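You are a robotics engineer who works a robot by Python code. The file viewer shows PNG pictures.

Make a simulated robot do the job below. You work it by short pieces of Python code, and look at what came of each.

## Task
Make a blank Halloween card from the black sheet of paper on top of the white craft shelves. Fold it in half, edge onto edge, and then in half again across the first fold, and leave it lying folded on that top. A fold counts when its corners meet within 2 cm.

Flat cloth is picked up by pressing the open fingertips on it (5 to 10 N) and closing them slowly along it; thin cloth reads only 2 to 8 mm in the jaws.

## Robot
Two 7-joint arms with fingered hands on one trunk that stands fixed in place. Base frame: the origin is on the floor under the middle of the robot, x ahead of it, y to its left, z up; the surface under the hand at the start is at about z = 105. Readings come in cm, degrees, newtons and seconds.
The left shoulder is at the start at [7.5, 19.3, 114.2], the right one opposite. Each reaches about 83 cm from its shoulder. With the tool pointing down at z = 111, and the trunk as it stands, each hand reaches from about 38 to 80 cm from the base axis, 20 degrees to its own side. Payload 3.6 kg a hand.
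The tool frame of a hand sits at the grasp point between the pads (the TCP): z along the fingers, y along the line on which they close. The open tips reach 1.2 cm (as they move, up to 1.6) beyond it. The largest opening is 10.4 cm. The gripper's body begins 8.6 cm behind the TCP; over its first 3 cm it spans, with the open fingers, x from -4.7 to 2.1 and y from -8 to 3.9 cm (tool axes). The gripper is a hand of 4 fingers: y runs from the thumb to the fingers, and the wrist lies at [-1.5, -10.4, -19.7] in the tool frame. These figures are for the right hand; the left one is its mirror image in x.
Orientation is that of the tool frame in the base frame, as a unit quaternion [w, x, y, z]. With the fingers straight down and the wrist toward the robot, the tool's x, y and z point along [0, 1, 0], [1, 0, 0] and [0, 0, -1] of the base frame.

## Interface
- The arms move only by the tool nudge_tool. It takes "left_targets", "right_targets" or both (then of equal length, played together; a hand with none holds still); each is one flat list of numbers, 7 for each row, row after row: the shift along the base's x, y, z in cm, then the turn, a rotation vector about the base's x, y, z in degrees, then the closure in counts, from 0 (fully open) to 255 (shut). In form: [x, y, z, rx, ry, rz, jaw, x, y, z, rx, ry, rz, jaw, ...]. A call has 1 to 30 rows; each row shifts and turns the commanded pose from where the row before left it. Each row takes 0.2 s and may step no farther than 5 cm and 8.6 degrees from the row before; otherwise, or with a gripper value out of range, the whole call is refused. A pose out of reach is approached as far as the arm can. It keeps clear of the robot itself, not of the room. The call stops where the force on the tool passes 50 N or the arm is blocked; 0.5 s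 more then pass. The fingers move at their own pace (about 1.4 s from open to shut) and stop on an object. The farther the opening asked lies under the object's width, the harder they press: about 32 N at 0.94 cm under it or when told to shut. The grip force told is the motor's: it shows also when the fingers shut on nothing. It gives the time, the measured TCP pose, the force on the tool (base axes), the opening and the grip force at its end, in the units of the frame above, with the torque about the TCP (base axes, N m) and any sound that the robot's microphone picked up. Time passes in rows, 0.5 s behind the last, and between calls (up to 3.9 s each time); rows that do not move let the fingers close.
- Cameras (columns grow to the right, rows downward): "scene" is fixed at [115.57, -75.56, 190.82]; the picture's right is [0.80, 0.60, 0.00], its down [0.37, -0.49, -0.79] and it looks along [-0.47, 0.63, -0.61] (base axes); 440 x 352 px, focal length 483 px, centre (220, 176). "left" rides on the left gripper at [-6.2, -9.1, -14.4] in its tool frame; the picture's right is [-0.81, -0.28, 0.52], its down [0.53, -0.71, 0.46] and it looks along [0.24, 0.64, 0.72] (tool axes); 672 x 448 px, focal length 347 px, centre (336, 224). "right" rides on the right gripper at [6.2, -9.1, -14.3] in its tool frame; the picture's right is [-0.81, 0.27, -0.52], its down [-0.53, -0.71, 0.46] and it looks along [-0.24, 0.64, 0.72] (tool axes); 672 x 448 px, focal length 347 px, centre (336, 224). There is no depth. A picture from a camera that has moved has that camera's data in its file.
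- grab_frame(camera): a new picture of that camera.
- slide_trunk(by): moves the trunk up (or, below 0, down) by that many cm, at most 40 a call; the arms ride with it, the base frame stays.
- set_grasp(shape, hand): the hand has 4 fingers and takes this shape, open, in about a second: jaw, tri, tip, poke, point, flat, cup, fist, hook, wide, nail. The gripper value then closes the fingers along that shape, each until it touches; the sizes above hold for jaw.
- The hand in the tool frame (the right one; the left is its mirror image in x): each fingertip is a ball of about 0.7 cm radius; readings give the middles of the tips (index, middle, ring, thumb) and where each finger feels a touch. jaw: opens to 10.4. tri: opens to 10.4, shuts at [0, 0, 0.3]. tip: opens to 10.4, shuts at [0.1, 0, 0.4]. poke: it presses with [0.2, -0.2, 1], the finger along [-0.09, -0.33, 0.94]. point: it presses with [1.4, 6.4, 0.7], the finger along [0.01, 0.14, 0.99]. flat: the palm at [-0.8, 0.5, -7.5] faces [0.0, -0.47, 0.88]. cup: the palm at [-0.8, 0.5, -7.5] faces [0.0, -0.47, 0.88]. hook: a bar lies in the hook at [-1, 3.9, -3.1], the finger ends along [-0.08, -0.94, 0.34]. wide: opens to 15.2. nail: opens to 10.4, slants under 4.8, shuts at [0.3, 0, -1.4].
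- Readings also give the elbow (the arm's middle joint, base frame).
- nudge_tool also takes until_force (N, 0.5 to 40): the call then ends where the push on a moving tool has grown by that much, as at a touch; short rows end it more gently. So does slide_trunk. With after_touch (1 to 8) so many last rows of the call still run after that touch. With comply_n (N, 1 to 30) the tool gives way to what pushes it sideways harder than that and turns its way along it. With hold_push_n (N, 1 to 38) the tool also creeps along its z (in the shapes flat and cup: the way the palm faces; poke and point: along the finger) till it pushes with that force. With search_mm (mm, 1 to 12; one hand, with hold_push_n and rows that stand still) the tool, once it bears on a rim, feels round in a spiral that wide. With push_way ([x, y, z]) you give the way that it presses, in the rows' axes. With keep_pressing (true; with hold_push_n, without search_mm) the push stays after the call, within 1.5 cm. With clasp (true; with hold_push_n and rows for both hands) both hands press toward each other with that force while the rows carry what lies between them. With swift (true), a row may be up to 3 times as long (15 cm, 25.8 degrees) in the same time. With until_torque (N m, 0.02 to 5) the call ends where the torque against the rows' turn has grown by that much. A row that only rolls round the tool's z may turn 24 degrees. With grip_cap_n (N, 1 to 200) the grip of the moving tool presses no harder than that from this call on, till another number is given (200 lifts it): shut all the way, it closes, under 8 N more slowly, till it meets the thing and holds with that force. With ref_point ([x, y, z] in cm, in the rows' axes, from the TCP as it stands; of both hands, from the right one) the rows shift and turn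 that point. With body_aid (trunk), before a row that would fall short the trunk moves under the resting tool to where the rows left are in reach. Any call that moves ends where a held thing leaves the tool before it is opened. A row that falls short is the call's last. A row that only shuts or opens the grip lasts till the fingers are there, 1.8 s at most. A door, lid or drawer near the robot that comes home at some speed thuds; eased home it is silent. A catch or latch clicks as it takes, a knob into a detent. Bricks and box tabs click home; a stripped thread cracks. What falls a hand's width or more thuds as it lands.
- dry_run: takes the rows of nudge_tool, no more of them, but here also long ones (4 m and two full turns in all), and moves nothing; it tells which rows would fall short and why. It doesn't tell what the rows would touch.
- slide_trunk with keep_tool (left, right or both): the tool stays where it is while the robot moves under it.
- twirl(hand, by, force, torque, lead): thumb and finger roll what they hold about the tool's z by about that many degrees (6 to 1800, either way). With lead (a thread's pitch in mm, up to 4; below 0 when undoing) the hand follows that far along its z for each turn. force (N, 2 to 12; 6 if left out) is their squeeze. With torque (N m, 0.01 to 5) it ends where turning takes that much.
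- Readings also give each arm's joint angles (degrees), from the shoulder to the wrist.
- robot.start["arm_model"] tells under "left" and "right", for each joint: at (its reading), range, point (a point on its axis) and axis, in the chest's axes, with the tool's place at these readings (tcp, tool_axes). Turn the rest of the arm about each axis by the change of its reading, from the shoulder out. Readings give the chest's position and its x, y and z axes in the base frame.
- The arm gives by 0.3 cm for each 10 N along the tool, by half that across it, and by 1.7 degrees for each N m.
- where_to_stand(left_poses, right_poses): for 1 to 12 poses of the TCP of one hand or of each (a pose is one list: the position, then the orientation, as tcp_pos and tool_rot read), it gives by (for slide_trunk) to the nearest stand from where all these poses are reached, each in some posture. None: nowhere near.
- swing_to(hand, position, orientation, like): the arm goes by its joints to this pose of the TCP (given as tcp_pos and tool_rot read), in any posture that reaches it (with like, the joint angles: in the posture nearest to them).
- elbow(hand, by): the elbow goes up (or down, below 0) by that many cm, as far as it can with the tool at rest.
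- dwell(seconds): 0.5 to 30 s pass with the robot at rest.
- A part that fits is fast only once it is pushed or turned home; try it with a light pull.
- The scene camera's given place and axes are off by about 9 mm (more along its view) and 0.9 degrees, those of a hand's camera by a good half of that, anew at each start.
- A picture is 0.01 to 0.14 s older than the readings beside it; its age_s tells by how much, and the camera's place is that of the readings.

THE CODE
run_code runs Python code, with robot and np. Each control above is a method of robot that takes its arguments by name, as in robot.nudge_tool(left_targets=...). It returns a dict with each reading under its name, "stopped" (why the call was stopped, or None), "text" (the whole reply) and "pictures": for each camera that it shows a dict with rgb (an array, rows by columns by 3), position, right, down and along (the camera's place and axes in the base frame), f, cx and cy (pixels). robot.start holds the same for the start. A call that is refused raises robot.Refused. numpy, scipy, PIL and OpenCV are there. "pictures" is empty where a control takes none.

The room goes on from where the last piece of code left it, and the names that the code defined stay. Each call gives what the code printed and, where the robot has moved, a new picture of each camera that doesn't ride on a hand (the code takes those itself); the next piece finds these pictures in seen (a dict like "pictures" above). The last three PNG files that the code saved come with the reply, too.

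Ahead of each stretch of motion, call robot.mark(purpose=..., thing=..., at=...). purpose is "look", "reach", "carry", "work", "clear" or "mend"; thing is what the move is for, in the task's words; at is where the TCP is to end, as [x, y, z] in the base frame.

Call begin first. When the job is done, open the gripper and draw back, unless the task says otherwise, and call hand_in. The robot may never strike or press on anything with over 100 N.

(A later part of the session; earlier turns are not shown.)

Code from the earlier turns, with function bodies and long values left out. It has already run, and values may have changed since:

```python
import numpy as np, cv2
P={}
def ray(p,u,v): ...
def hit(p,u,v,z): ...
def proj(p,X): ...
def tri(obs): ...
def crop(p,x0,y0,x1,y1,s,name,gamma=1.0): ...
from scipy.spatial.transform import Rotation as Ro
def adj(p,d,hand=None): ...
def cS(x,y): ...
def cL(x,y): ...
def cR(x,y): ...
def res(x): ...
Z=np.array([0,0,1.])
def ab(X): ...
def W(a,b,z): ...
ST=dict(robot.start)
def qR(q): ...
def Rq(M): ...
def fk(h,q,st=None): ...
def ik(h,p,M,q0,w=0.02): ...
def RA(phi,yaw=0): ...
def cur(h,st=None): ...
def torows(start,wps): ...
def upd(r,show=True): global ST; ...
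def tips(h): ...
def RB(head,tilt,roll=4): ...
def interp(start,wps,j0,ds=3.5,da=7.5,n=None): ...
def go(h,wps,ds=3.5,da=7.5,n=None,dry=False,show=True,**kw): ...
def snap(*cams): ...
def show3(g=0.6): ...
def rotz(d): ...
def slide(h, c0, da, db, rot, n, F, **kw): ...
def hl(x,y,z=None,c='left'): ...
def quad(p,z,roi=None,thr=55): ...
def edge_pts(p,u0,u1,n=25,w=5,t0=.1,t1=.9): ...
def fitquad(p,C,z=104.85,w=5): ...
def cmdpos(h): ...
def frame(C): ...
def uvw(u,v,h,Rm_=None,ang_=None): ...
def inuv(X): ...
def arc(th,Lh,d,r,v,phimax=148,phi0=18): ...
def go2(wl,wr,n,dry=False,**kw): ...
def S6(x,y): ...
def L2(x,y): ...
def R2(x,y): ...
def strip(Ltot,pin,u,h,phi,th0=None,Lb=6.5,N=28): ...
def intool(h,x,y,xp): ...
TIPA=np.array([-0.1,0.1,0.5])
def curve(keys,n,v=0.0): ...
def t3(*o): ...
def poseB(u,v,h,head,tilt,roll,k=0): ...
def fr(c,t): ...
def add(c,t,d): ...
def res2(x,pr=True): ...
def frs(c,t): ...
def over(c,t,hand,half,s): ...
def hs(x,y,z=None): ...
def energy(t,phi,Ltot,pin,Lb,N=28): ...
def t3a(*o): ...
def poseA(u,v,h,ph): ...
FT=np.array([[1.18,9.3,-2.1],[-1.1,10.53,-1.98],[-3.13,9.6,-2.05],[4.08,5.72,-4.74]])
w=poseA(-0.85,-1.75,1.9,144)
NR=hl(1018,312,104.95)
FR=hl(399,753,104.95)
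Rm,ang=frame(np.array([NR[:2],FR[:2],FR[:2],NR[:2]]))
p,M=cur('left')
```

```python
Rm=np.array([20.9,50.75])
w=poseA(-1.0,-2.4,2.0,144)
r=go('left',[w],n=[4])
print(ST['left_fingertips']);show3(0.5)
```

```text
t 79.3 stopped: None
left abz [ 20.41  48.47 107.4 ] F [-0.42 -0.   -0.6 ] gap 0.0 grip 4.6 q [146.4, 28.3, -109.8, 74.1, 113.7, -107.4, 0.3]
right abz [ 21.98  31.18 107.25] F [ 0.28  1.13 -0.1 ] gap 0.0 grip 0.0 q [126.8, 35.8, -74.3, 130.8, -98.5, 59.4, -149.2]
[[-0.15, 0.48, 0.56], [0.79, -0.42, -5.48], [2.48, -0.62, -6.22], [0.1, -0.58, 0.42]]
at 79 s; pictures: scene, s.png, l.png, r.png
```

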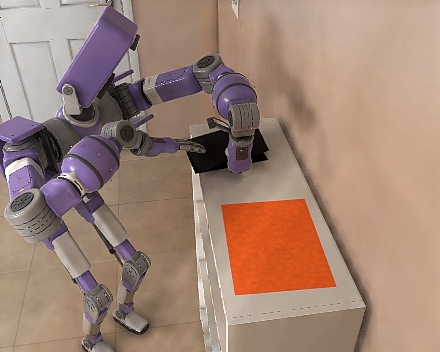

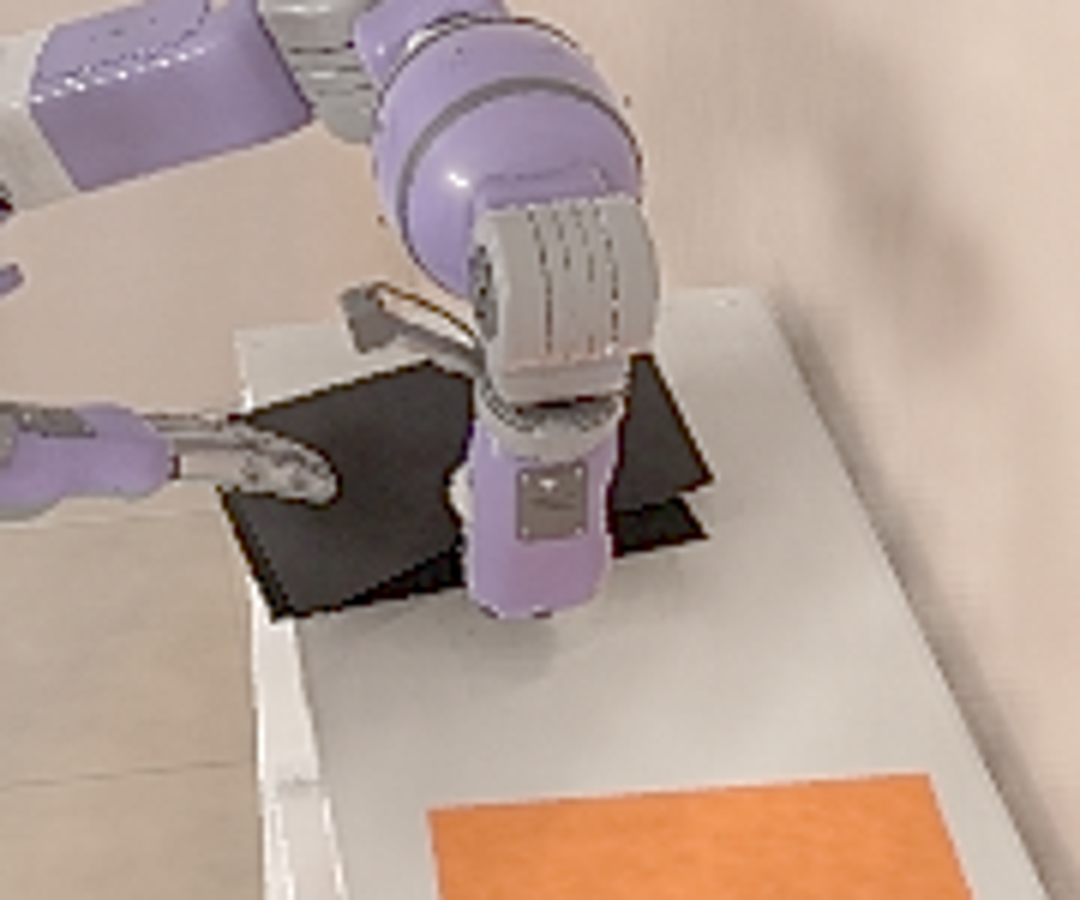

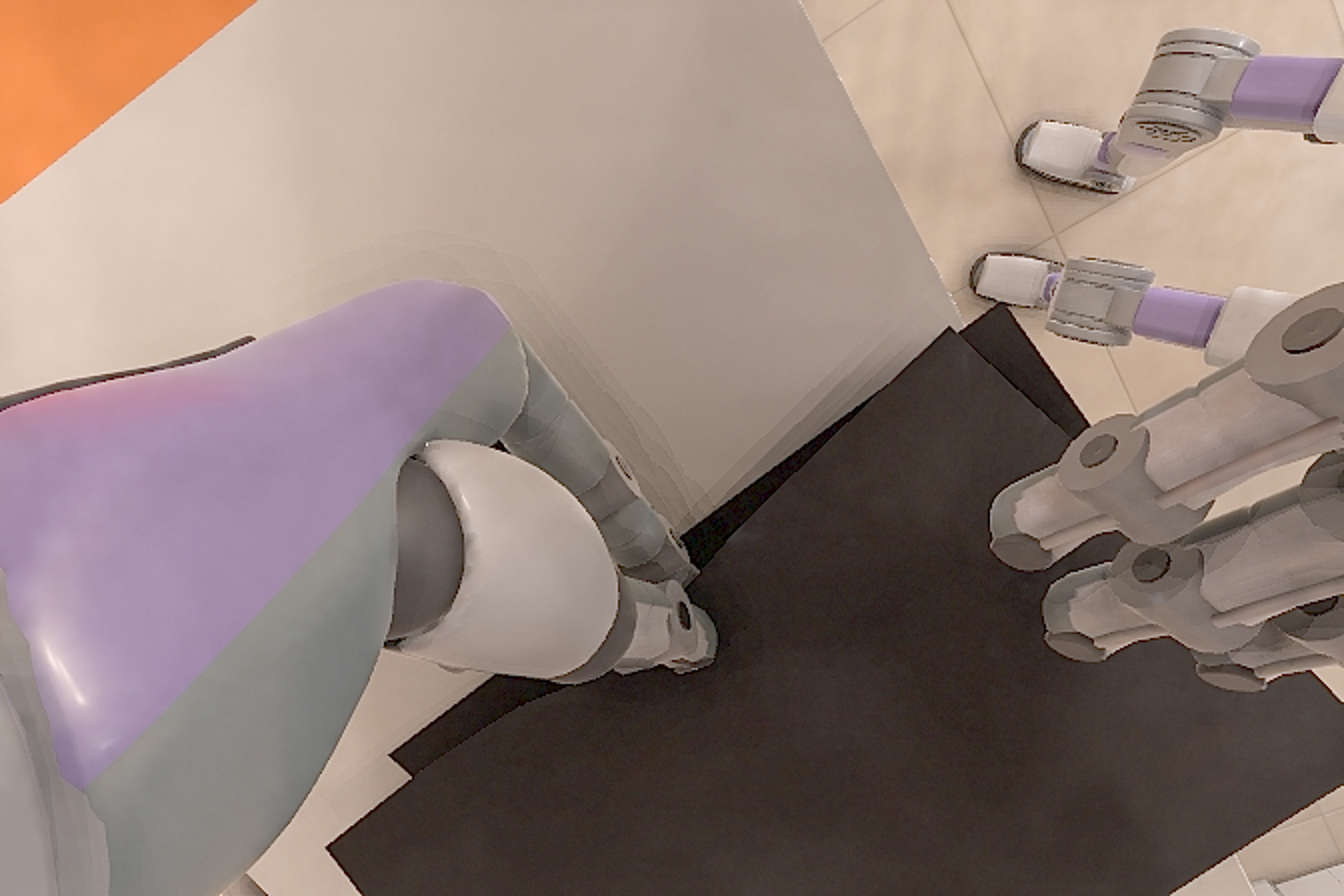

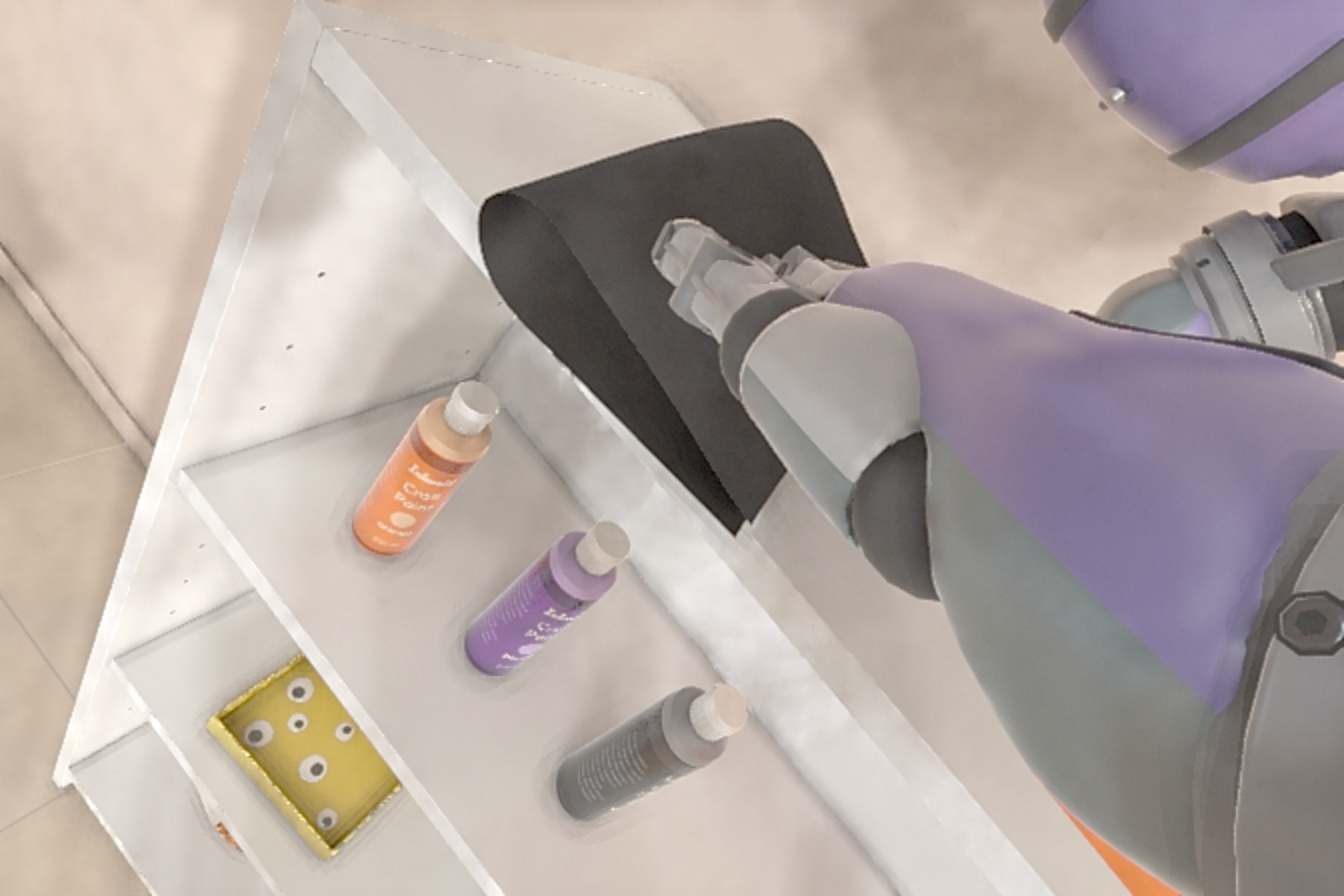

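```python
NR=hl(1001,302,104.95);FR=hl(387,754,104.95);print(NR,FR,hs(272,622),hs(710,538))
Rm,ang=frame(np.array([NR[:2],FR[:2],FR[:2],NR[:2]]));print(Rm,ang)
p,M=cur('left');print('pinch',inuv(p+M@TIPA),[inuv(W(*t)) for t in tips('right')])
print('NL',t3(L2(949,327),R2(752,524)));print('FL',t3(S6(714,481),L2(325,847)));print('NR',t3(L2(1001,302),R2(737,535)))
print('nose',[inuv(W(*hl(x,y,z))) for x,y,z in [(1343,783,107),(1170,895,107)]])
print('edge',[inuv(W(*hl(x,y,z))) for x,y,z in [(860,405,105.7),(700,572,107.2),(560,686,107.6),(412,778,108.2)]])
crop(P['left'],150,130,560,448,3,'l.png',0.45)
```

```text
[ 22.35  38.21 104.95] [ 18.95  61.   104.95] [ 22.49  37.79 104.95] [ 19.02  60.51 104.95]
[20.65 49.61] 8.475881844134072
pinch [-0.76 -1.16  2.03] [array([ -5.3 , -10.23,   6.39]), array([-3.47, -8.54,  6.2 ]), array([-1.06, -8.74,  6.65]), array([ -6.93, -15.19,   7.81])]
NL (array([  0.23, -10.23,  -0.11]), [array([0.1, 0.6]), array([0.1, 0.4])])
FL (array([ 0.25, 10.96,  3.81]), [array([ 0.1, -0.5]), array([ 1.3, -3.1])])
NR (array([ -0.06, -11.5 ,  -0.05]), [array([0.3, 1.2]), array([0.3, 0.8])])
nose [array([-15.32, -11.06,   2.  ]), array([-16.38,  -5.76,   2.  ])]
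edge [array([ 0.26, -7.41,  0.7 ]), array([-0.29, -1.87,  2.2 ]), array([-0.46,  3.06,  2.6 ]), array([0.07, 8.02, 3.2 ])]
at 79 s; pictures: l.png
```

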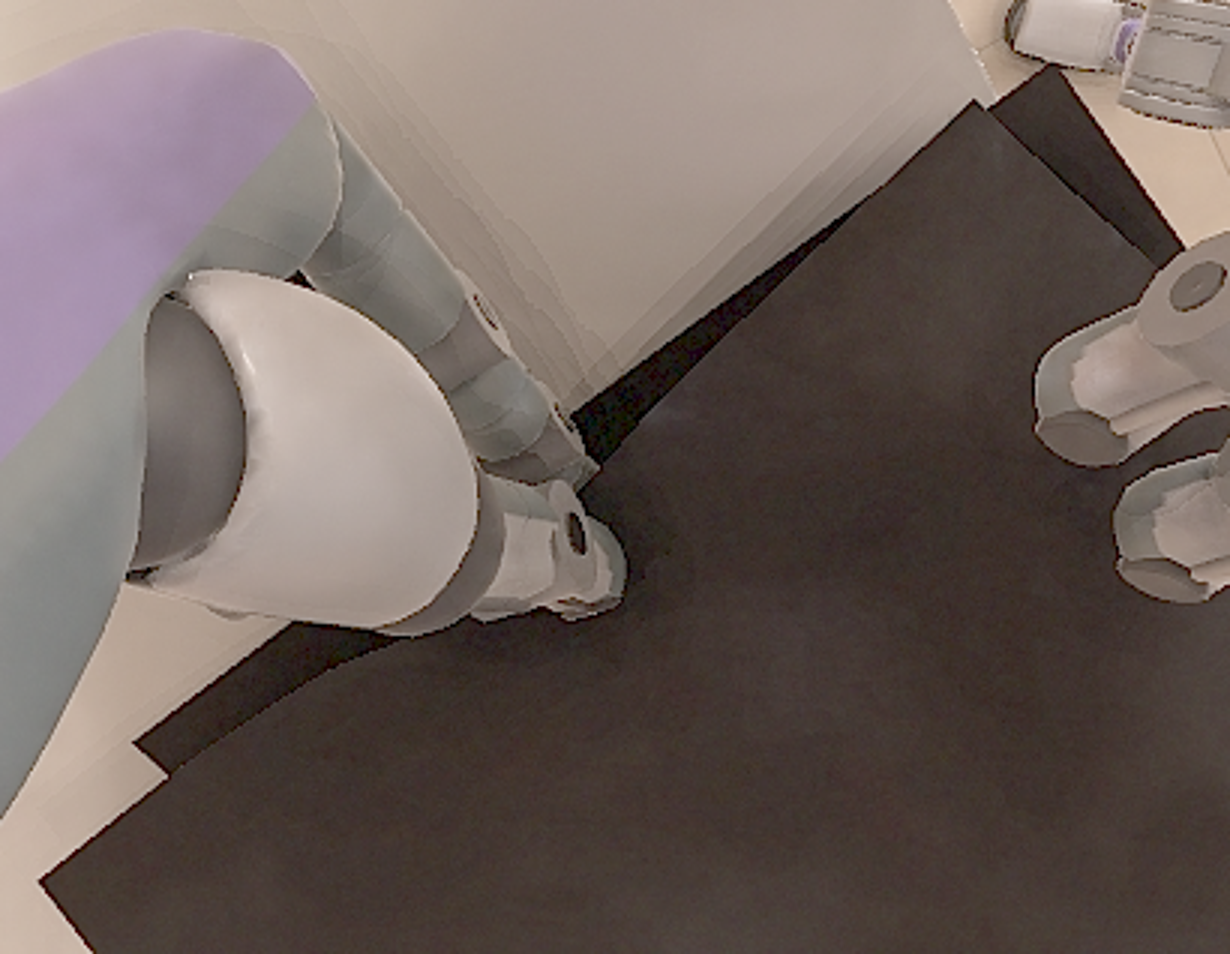

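```python
Rm=np.array([20.65,49.5]);ang=8.5
q0=inuv(cur('left')[0]+cur('left')[1]@TIPA);print(q0)
wr=[(*poseB(-7.5,-2,6.0,13,13,-2,k=1),0),(*poseB(-8,0.5,4.6,13,12,-2,k=1),0),(*poseB(-8,0.5,1.3,13,12,-2,k=1),0)]
pl,Ml=cur('left');wl=[(pl,Ml,255),(pl-0.6*Z,Ml,255)]
go2(wl,wr,([5,6],[3,2,6]),dry=True)
robot.mark(purpose='work',thing='black sheet of paper',at=list(wr[-1][0]))
r=go2(wl,wr,([5,6],[3,2,6]))
r=go('right',[(wr[-1][0]-1.3*Z,wr[-1][1],0)],ds=0.2,until_force=4)
print([inuv(W(*t)) for t in tips('right')],[inuv(W(*t)) for t in tips('left')]);show3(0.5)
```

```text
[-0.74 -1.05  2.03]
11 every row is in reach
left fingertips at the last pose, as now bent (base frame): [[48.4, 19.8, 106.0], [52.2, 17.7, 110.3], [53.7, 18.7, 110.9], [48.1, 20.4, 107.0]]
right fingertips at the last pose, as now bent (base frame): [[40.7, 25.5, 106.2], [43.3, 25.6, 106.1], [44.9, 23.9, 106.4], [36.3, 22.6, 107.2]]
t 81.8 stopped: None
left abz [ 20.37  48.27 106.63] F [-0.71  0.28 -0.9 ] gap 0.0 grip 3.8 q [145.7, 28.7, -109.8, 75.2, 113.4, -106.7, 0.9]
right abz [ 15.35  39.44 101.28] F [ 1.41 -0.85  0.3 ] gap 0.0 grip 0.1 q [119.2, 17.2, -82.7, 122.7, -124.8, 57.7, -132.5]
t 83.7 stopped: stopped in row 6 (right hand): the force on the tool changed by as much as was asked; the commanded pose now lies on the row's line, as far along as the tool got
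left abz [ 20.36  48.25 106.66] F [-0.42  0.57  0.3 ] gap 0.0 grip 4.1 q [145.7, 28.7, -109.8, 75.2, 113.4, -106.7, 1.0]
right abz [ 15.13  39.44 100.58] F [ 1.13 -1.27  3.3 ] gap 0.0 grip 0.0 q [117.8, 17.6, -83.1, 123.3, -127.4, 57.1, -131.7]
[array([-10.2 ,  -1.09,   0.68]), array([-8.16,  0.55,  0.63]), array([-5.79,  0.06,  0.81]), array([-12.03,  -6.09,   1.64])] [array([-0.65, -1.32,  0.94]), array([ 3.78, -0.79,  5.22]), array([4.4 , 0.85, 5.82]), array([-1.14, -1.03,  1.88])]
at 84 s; pictures: scene, s.png, l.png, r.png
```

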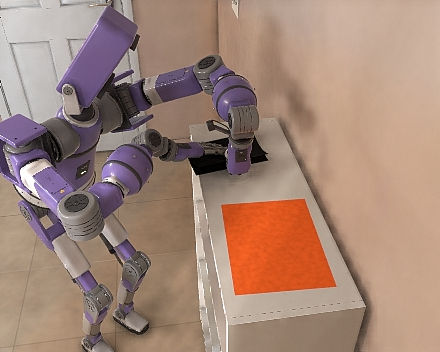

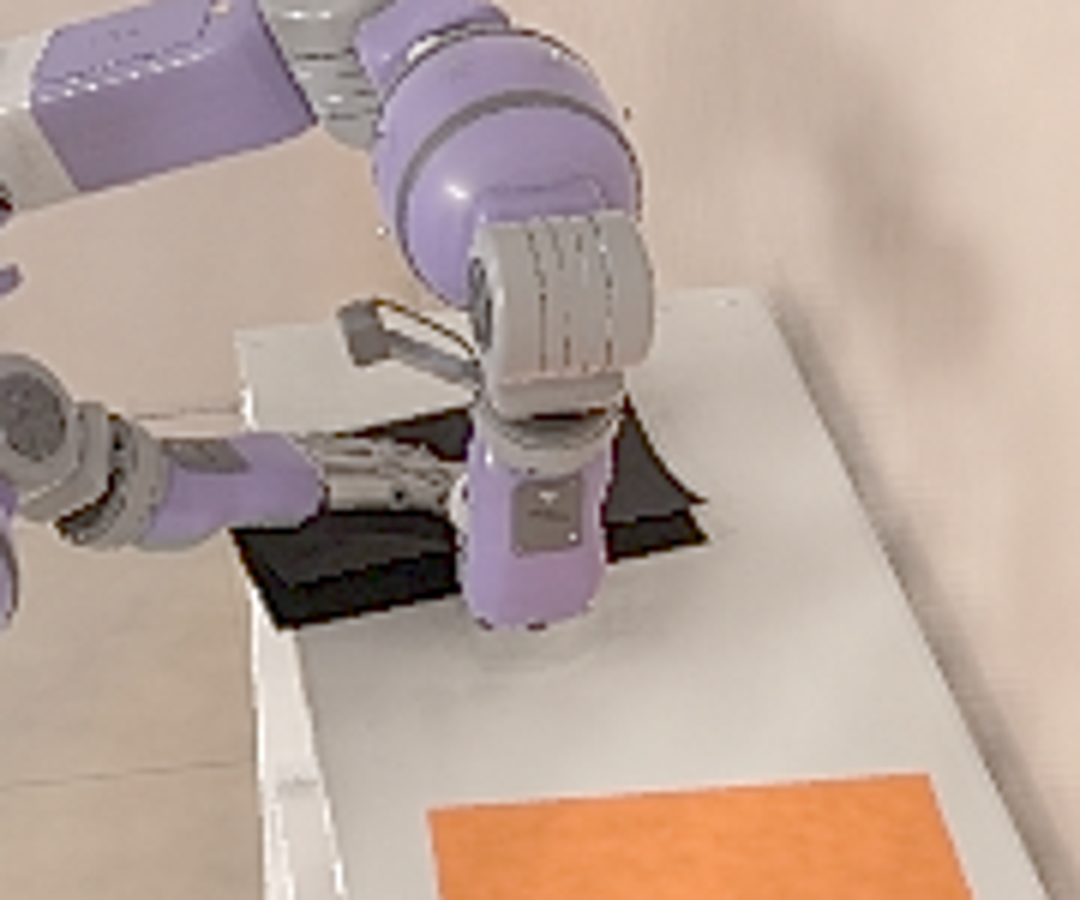

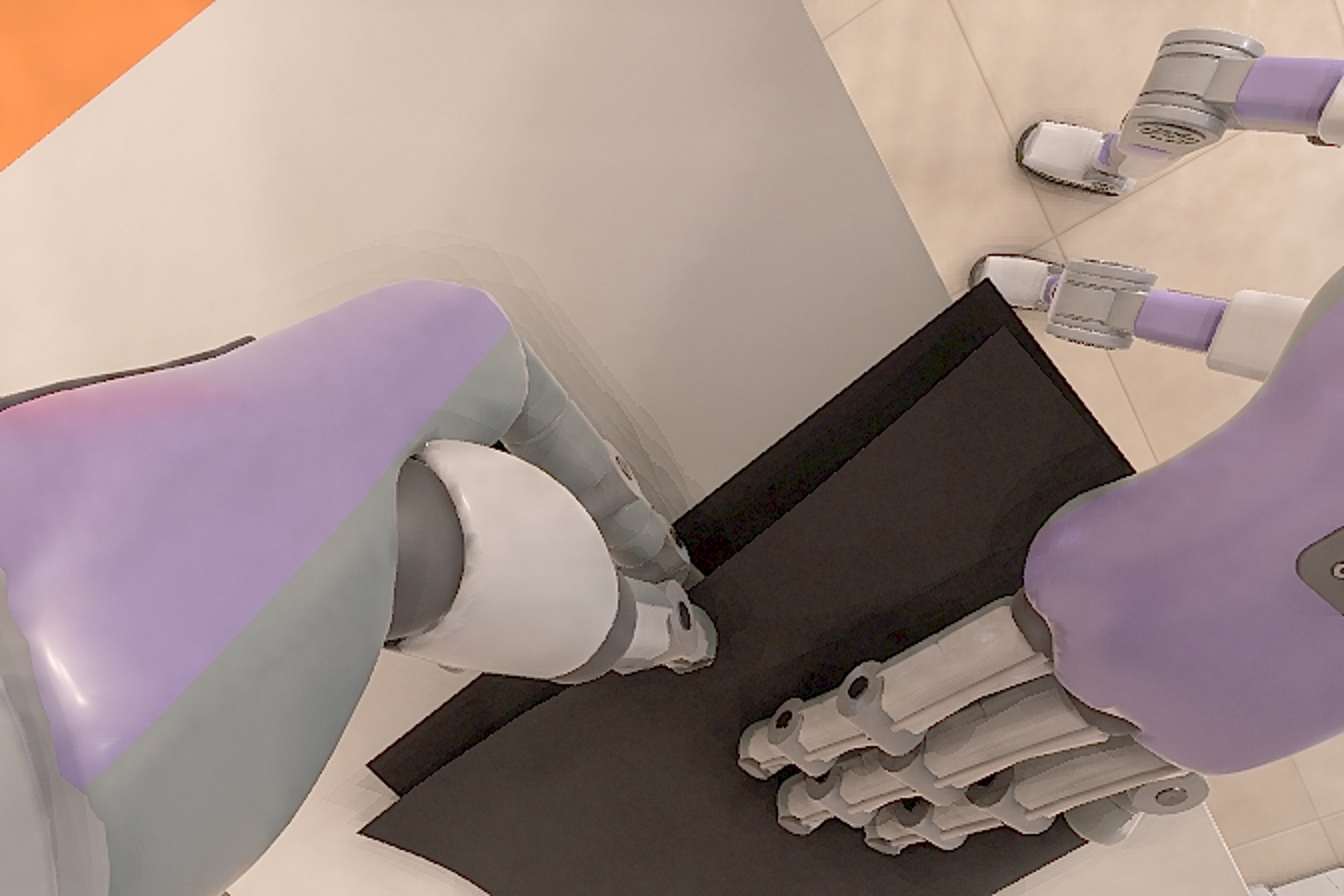

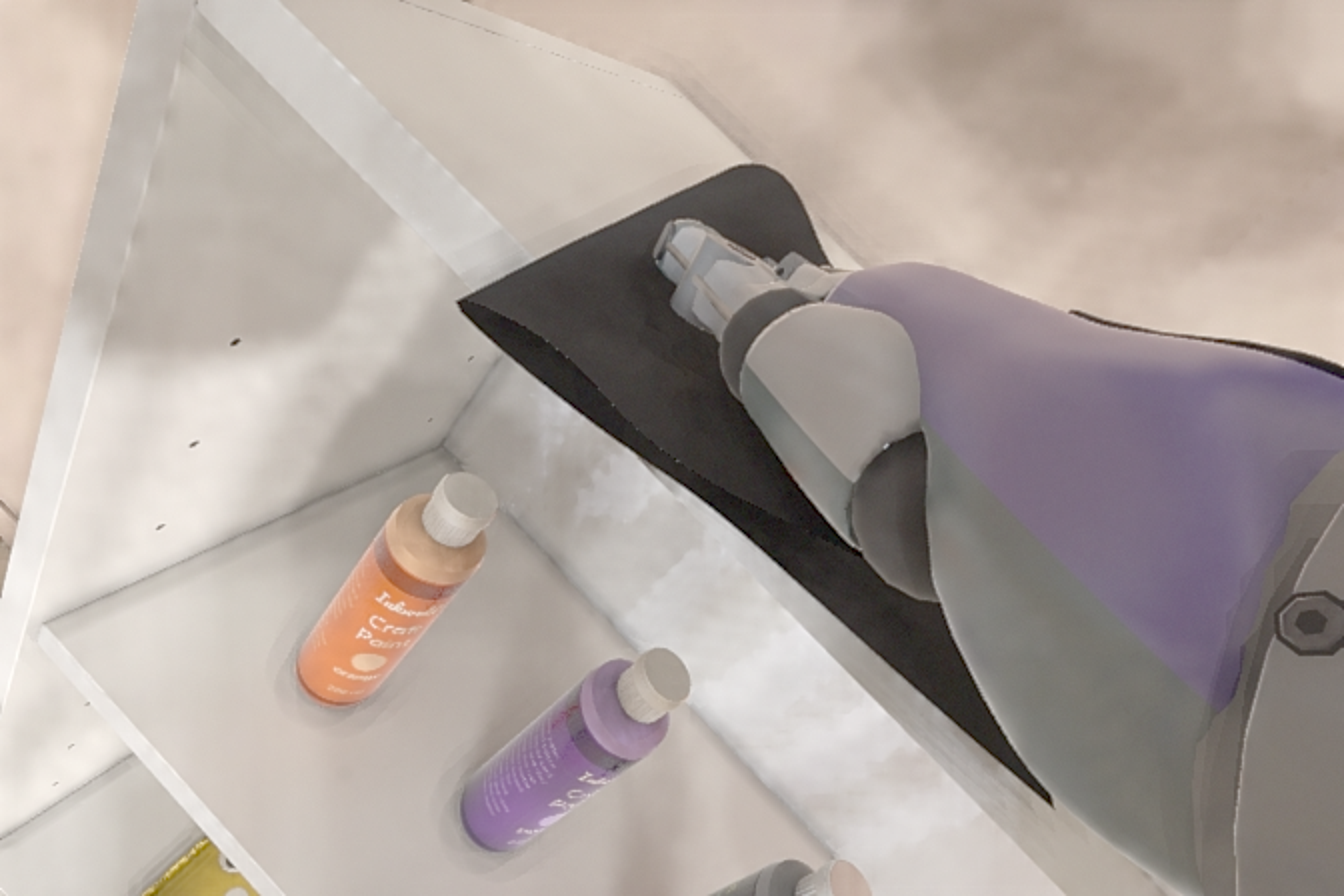

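```python
NR=hl(988,278,104.9);FR=hl(365,766,104.95);print(NR,FR,hs(278,632),hs(710,542))
Rm,ang=frame(np.array([NR[:2],FR[:2],FR[:2],NR[:2]]));print(Rm,ang)
print('NL',t3(L2(1004,326),S6(293,588)));print('FL',t3(S6(711,503),L2(358,833)));print('NR',t3(L2(988,278),R2(1055,809)))
print('NL ray',[inuv(W(*hl(1004,326,z))) for z in (105.5,106,106.5,107)]);print('FL ray',[inuv(W(*hl(358,833,z))) for z in (106,106.5,107,107.5)])
print('edge',[inuv(W(*hl(x,y,z))) for x,y,z in [(850,455,106.6),(705,575,106.6),(560,686,106.8),(400,797,107)]])
def onv(c,x,y,v):
    o,d=ray(P[c],x/2,y/2);o2=inuv(o);d2=inuv(o+d)-o2;return o2+d2*(v-o2[1])/d2[1]
print('near crease end',onv('right',457,301,-11.45),'far',onv('right',745,165,11.45),onv('right',775,170,11.45))
crop(P['left'],150,110,660,448,2,'l.png',0.4);crop(P['scene'],180,125,280,185,13,'s.png',0.4)
```

```text
[ 23.23  38.27 104.9 ] [ 19.37  60.93 104.95] [ 23.34  37.99 104.95] [ 19.36  60.43 104.95]
[21.3 49.6] 9.660678799853821
NL (array([ -0.42, -10.78,   2.02]), [array([ 0.9, -0.1]), array([0.1, 0. ])])
FL (array([-0.89, 11.3 ,  1.85]), [array([ 0.1, -0.2]), array([ 0.5, -1.4])])
NR (array([  0.02, -11.51,  -0.11]), [array([ 0.2, -0.6]), array([-0.4, -0.7])])
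NL ray [array([ -0.95, -11.04,   0.5 ]), array([ -0.77, -10.94,   1.  ]), array([ -0.59, -10.85,   1.5 ]), array([ -0.41, -10.76,   2.  ])]
FL ray [array([-1.27, 12.51,  1.  ]), array([-1.07, 11.86,  1.5 ]), array([-0.88, 11.22,  2.  ]), array([-0.68, 10.57,  2.5 ])]
edge [array([-0.8 , -6.64,  1.6 ]), array([-1.03, -2.05,  1.6 ]), array([-1.02,  2.99,  1.8 ]), array([-0.76,  9.16,  2.  ])]
near crease end [-15.22 -11.45  -0.18] far [-14.77  11.45   1.25] [-13.56  11.45   1.97]
at 84 s; pictures: l.png, s.png
```

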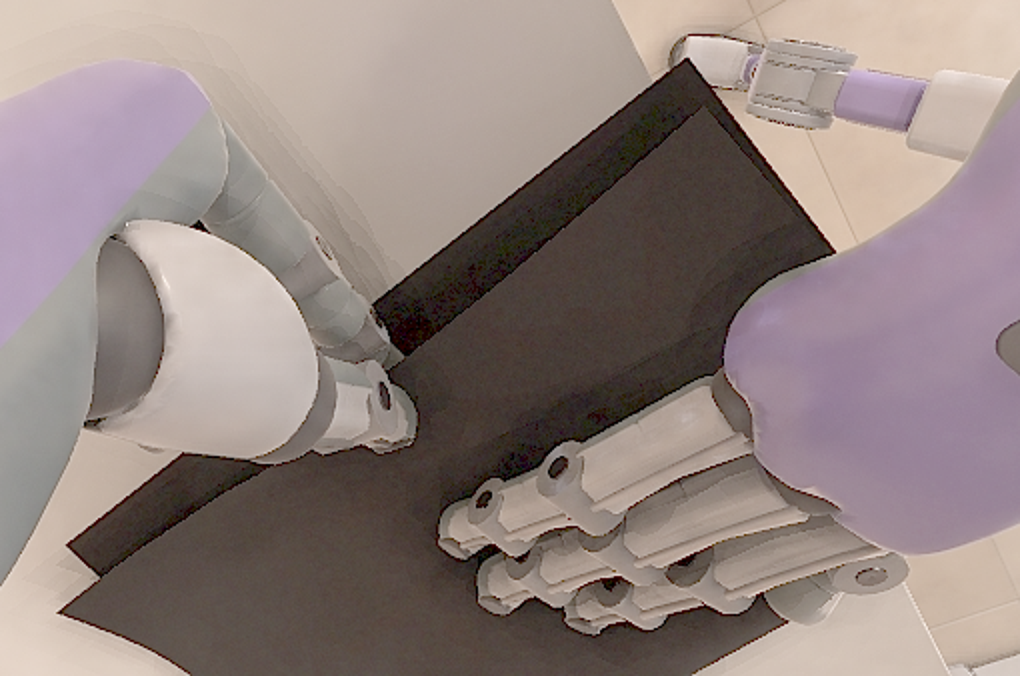

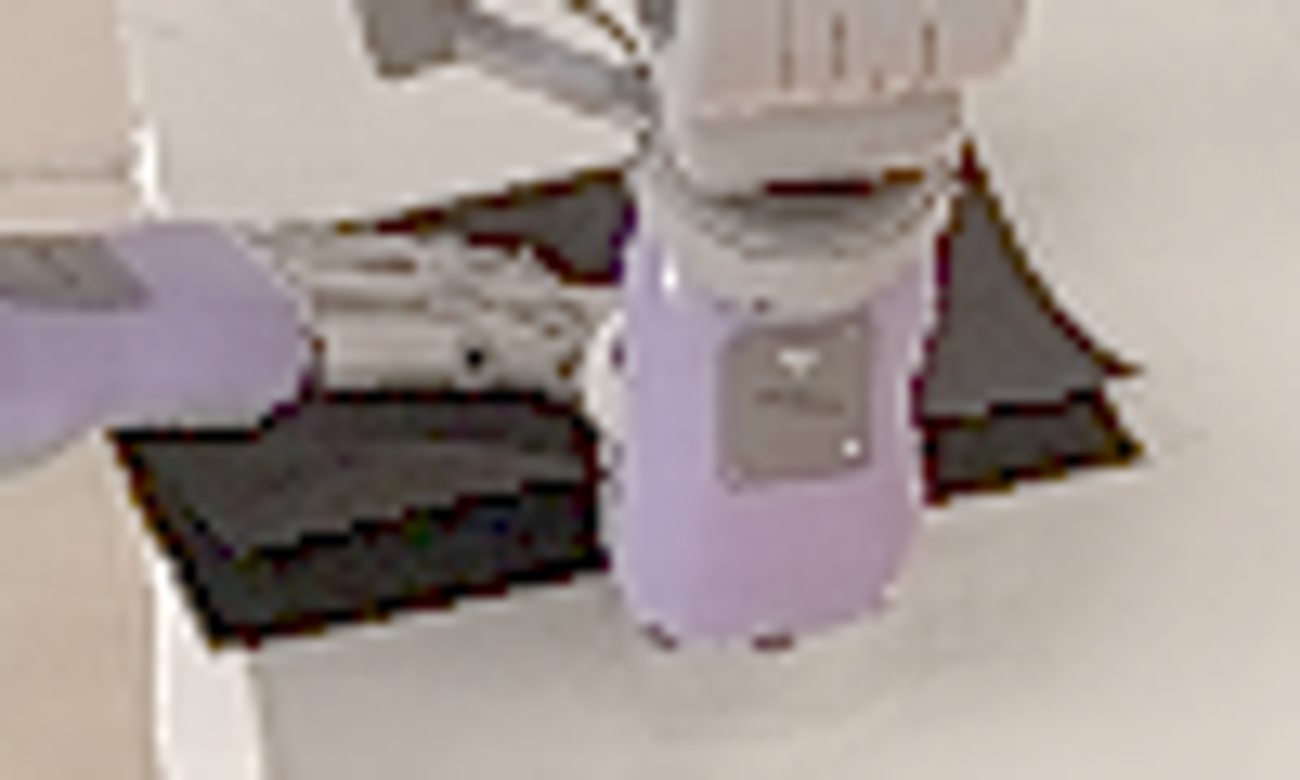

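```python
Rm=np.array([21.3,49.5]);ang=9.7
pl,Ml=cur('left')
robot.mark(purpose='work',thing='black sheet of paper',at=list(poseB(-14.5,1,0.7,8,8,2,k=1)[0]))
p0,M0=cur('right')
wr=[(p0+0.7*Z,M0,0),(*poseB(-14.4,1.0,1.45,8,8,2,k=1),0)]
test=wr+[(*poseB(-14.4,v,0.7,8,8,2,k=1),0) for v in (1,10.5,-3,-6.5)]
print(robot.dry_run(right_targets=torows(cur('right'),test))['text'])
print([inuv(wr[1][0]+wr[1][1]@t) for t in FT])
r=go('left',[(pl-0.6*Z,Ml,255)],n=[6],until_force=2)
r=go('right',wr,n=[2,7])
r=go('right',[(wr[1][0]-1.4*Z,wr[1][1],0)],ds=0.2,until_force=10)
print([inuv(W(*t)) for t in tips('right')],[inuv(W(*t)) for t in tips('left')],r.get('right_touch'));show3(0.5)
```

```text
every row is in reach
right fingertips at the last pose, as now bent (base frame): [[32.1, 23.2, 105.7], [34.7, 23.2, 105.5], [36.2, 21.3, 105.6], [27.5, 20.5, 106.7]]
[array([-16.5 ,  -0.5 ,   1.22]), array([-14.4 ,   1.  ,   1.45]), array([-12.27,   0.39,   1.13]), array([-18.73,  -5.13,   2.58])]
t 85.2 stopped: stopped in row 4 (left hand): the force on the tool changed by as much as was asked; the commanded pose now lies on the row's line, as far along as the tool got
left abz [ 20.22  48.25 106.28] F [-0.14 -0.28  0.6 ] gap 0.0 grip 4.1 q [145.5, 28.9, -109.7, 75.4, 113.2, -106.5, 1.0]
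right abz [ 15.13  39.42 100.79] F [ 0.21 -0.64  2.4 ] gap 9.63 grip 0.1 q [117.9, 17.5, -83.1, 123.4, -127.4, 57.3, -131.7]
t 87.5 stopped: None
left abz [ 20.23  48.27 106.29] F [-0.42 -0.   -0.1 ] gap 0.0 grip 4.0 q [145.5, 28.9, -109.7, 75.4, 113.2, -106.5, 1.0]
right abz [  8.44  38.9  100.92] F [0.14 0.28 0.  ] gap 0.0 grip 0.0 q [115.0, 7.5, -82.7, 126.2, -137.9, 66.4, -116.1]
t 89.4 stopped: None
left abz [ 20.22  48.25 106.3 ] F [0.49 0.78 0.4 ] gap 0.0 grip 3.8 q [145.5, 28.9, -109.7, 75.4, 113.2, -106.5, 1.0]
right abz [ 8.54 38.75 99.85] F [-0.21  0.21  4.6 ] gap 0.0 grip 0.1 q [113.2, 8.2, -84.2, 127.0, -141.7, 65.5, -115.8]
[array([-16.61,  -0.47,   0.66]), array([-14.56,   0.92,   0.73]), array([-12.23,   0.27,   0.66]), array([-18.75,  -5.38,   1.43])] [array([-1.36, -1.23,  0.71]), array([ 2.97, -0.74,  4.86]), array([3.63, 0.89, 5.46]), array([-1.95, -0.88,  1.52])] None
at 89 s; pictures: scene, s.png, l.png, r.png
```

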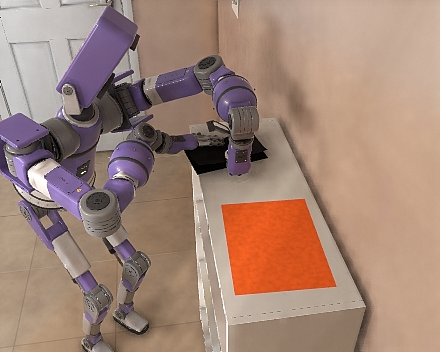

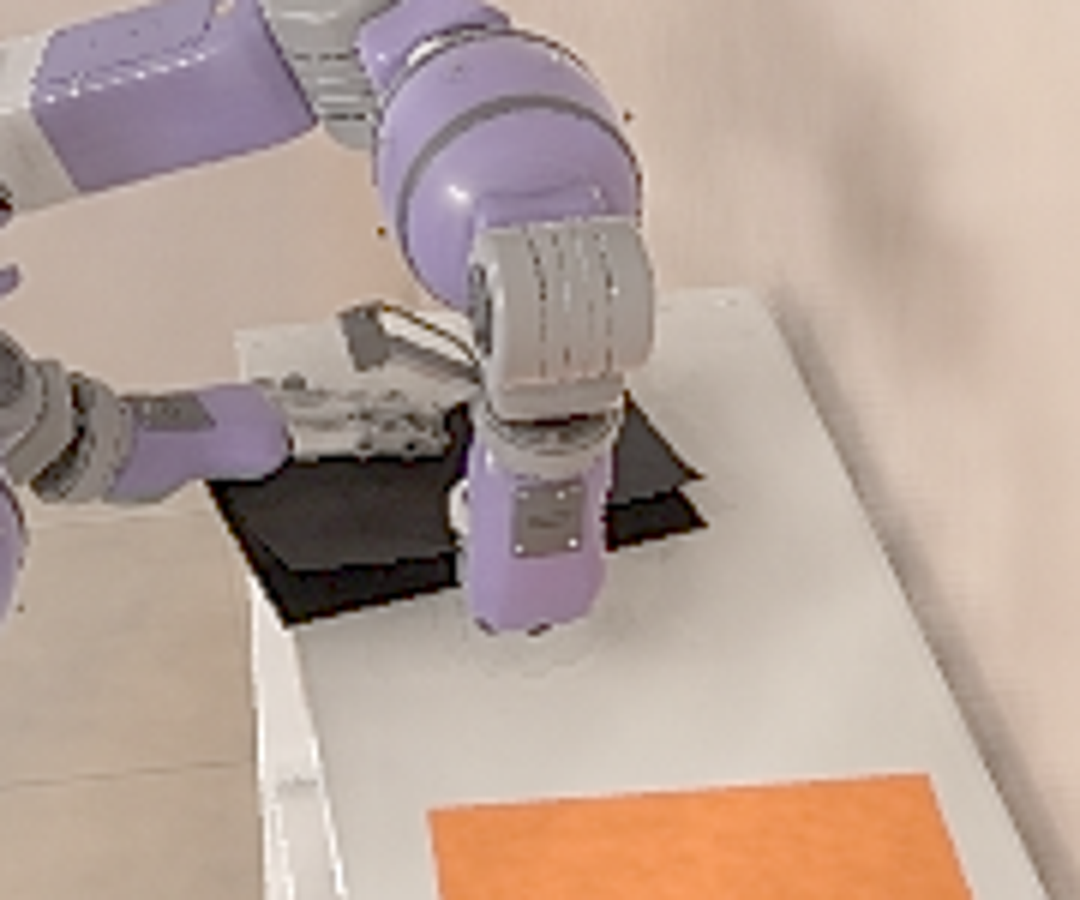

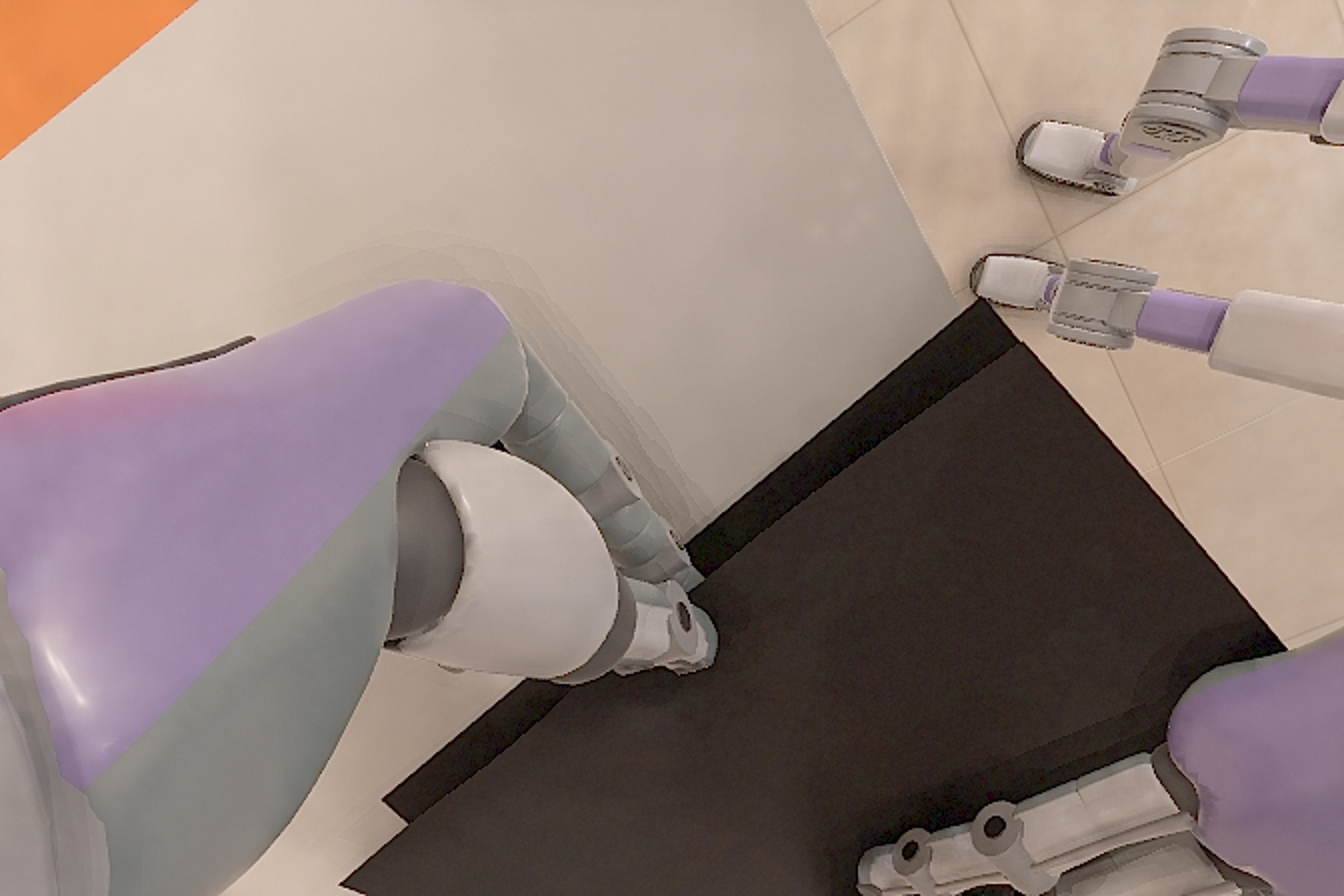

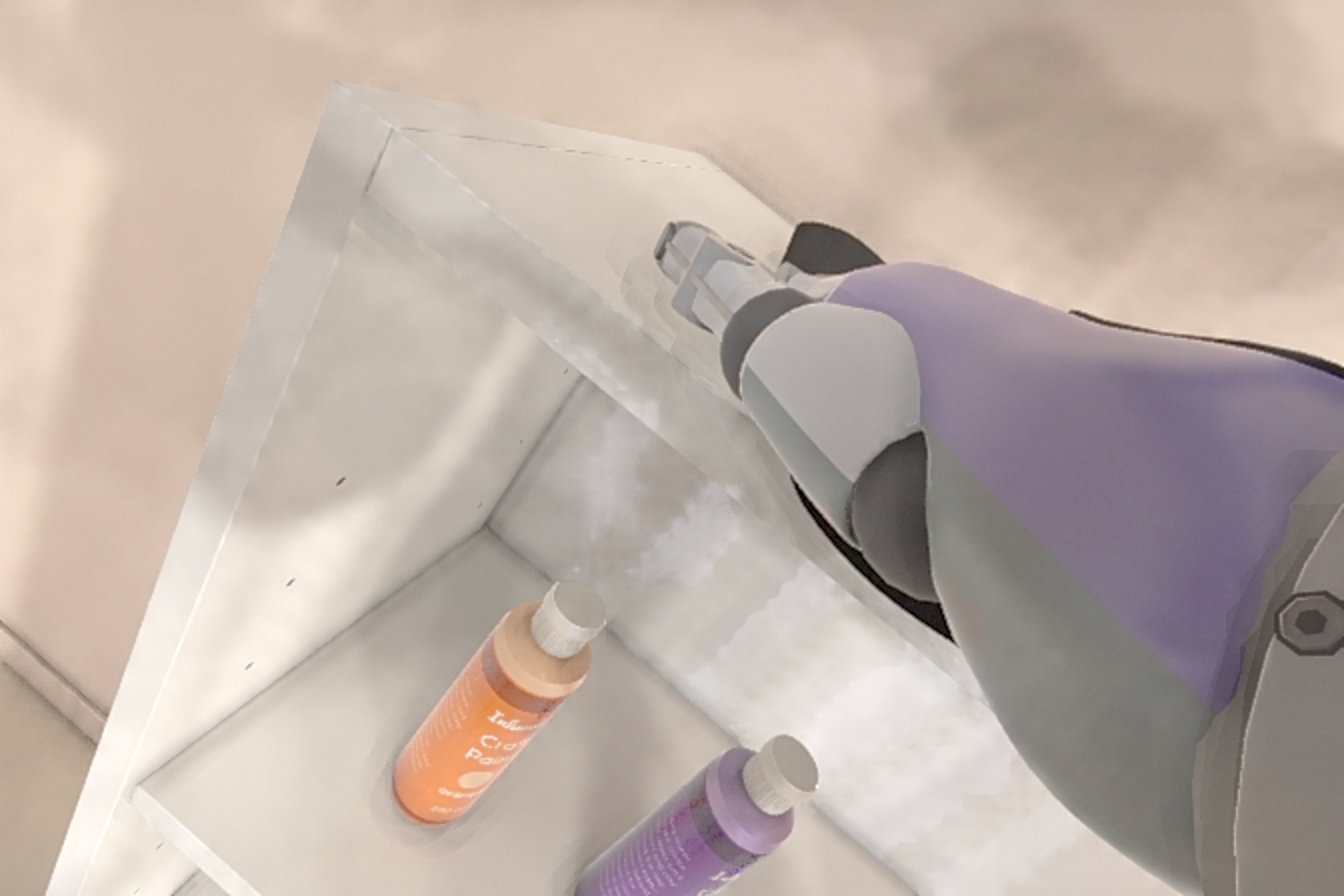

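```python
NR=hl(982,297,104.9);FR=hl(383,799,104.95);print(NR,FR,hs(287,628),hs(711,526))
Rm,ang=frame(np.array([NR[:2],FR[:2],FR[:2],NR[:2]]));Rm=Rm-[0,.1];print(Rm,ang)
print('NL',t3(L2(1022,342),S6(292,573)));print('FL',t3(S6(708,479),L2(341,885)))
print([inuv(W(*t)) for t in tips('right')],'pinch',inuv(cur('left')[0]+cur('left')[1]@TIPA))
print('far',onv('right',788,245,11.45),onv('right',800,223,11.45),onv('right',850,235,11.45))
```

```text
[ 22.8   38.61 104.9 ] [ 18.    61.14 104.95] [ 23.09  38.46 104.95] [ 18.    60.8  104.95]
[20.4  49.78] 12.031603179176313
NL (array([ -0.39, -11.01,   2.64]), [array([ 1.3, -0.2]), array([0.1, 0.1])])
FL (array([ 0.  , 10.94,  3.14]), [array([ 0.1, -0.5]), array([ 1. , -3.1])])
[array([-15.8 ,  -0.25,   0.66]), array([-13.69,   1.06,   0.73]), array([-11.39,   0.31,   0.66]), array([-18.14,  -5.07,   1.43])] pinch [-0.86 -1.5   0.93]
far [-14.52  11.45   0.42] [-14.69  11.45   1.51] [-12.53  11.45   2.39]
at 89 s; pictures: none, as the robot has not moved
```

```python
def tap(u,v,head,tilt,roll,F=8,hi=2.5,lo=-0.3,up=2.3,k=1,stay=False):
    p,M=poseB(u,v,hi,head,tilt,roll,k=k);p2=p-(hi-lo)*Z
    p0,M0=cur('right');n1=int(max(2,np.ceil(np.linalg.norm(p-p0)/2.5),np.ceil(np.degrees(np.linalg.norm(Ro.from_matrix(M@M0.T).as_rotvec()))/7)))
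    go('right',[(p,M,0)],n=[n1],show=False)
    nd=int((hi-lo)/0.35)
    if stay: r=go('right',[(p2,M,0)],n=[nd],until_force=F,show=False)
    else: r=go('right',[(p2,M,0),(p2,M,0),(p2+up*Z,M,0)],n=[nd,1,2],until_force=F,after_touch=3,show=False)
    print((u,v),r['stopped'] and r['stopped'][:60],ab(r['right_contact_force']),inuv(W(*tips('right')[1])))
    return r
p0,M0=cur('right')
robot.mark(purpose='work',thing='black sheet of paper',at=list(poseB(-14.6,10.5,0.7,6,12,3,k=1)[0]))
go('right',[(p0+2.0*Z,M0,0)],n=[2],show=False)
tap(-14.6,5.5,6,12,2);r=tap(-14.6,10.3,6,12,2)
show3(0.5)
```

```text
(-14.6, 5.5) None [ 0.07  0.21 -0.3 ] [-14.53   5.4    2.33]
(-14.6, 10.3) None [0.21 0.21 1.  ] [-14.79  10.21   1.95]
at 99 s; pictures: scene, s.png, l.png, r.png
```

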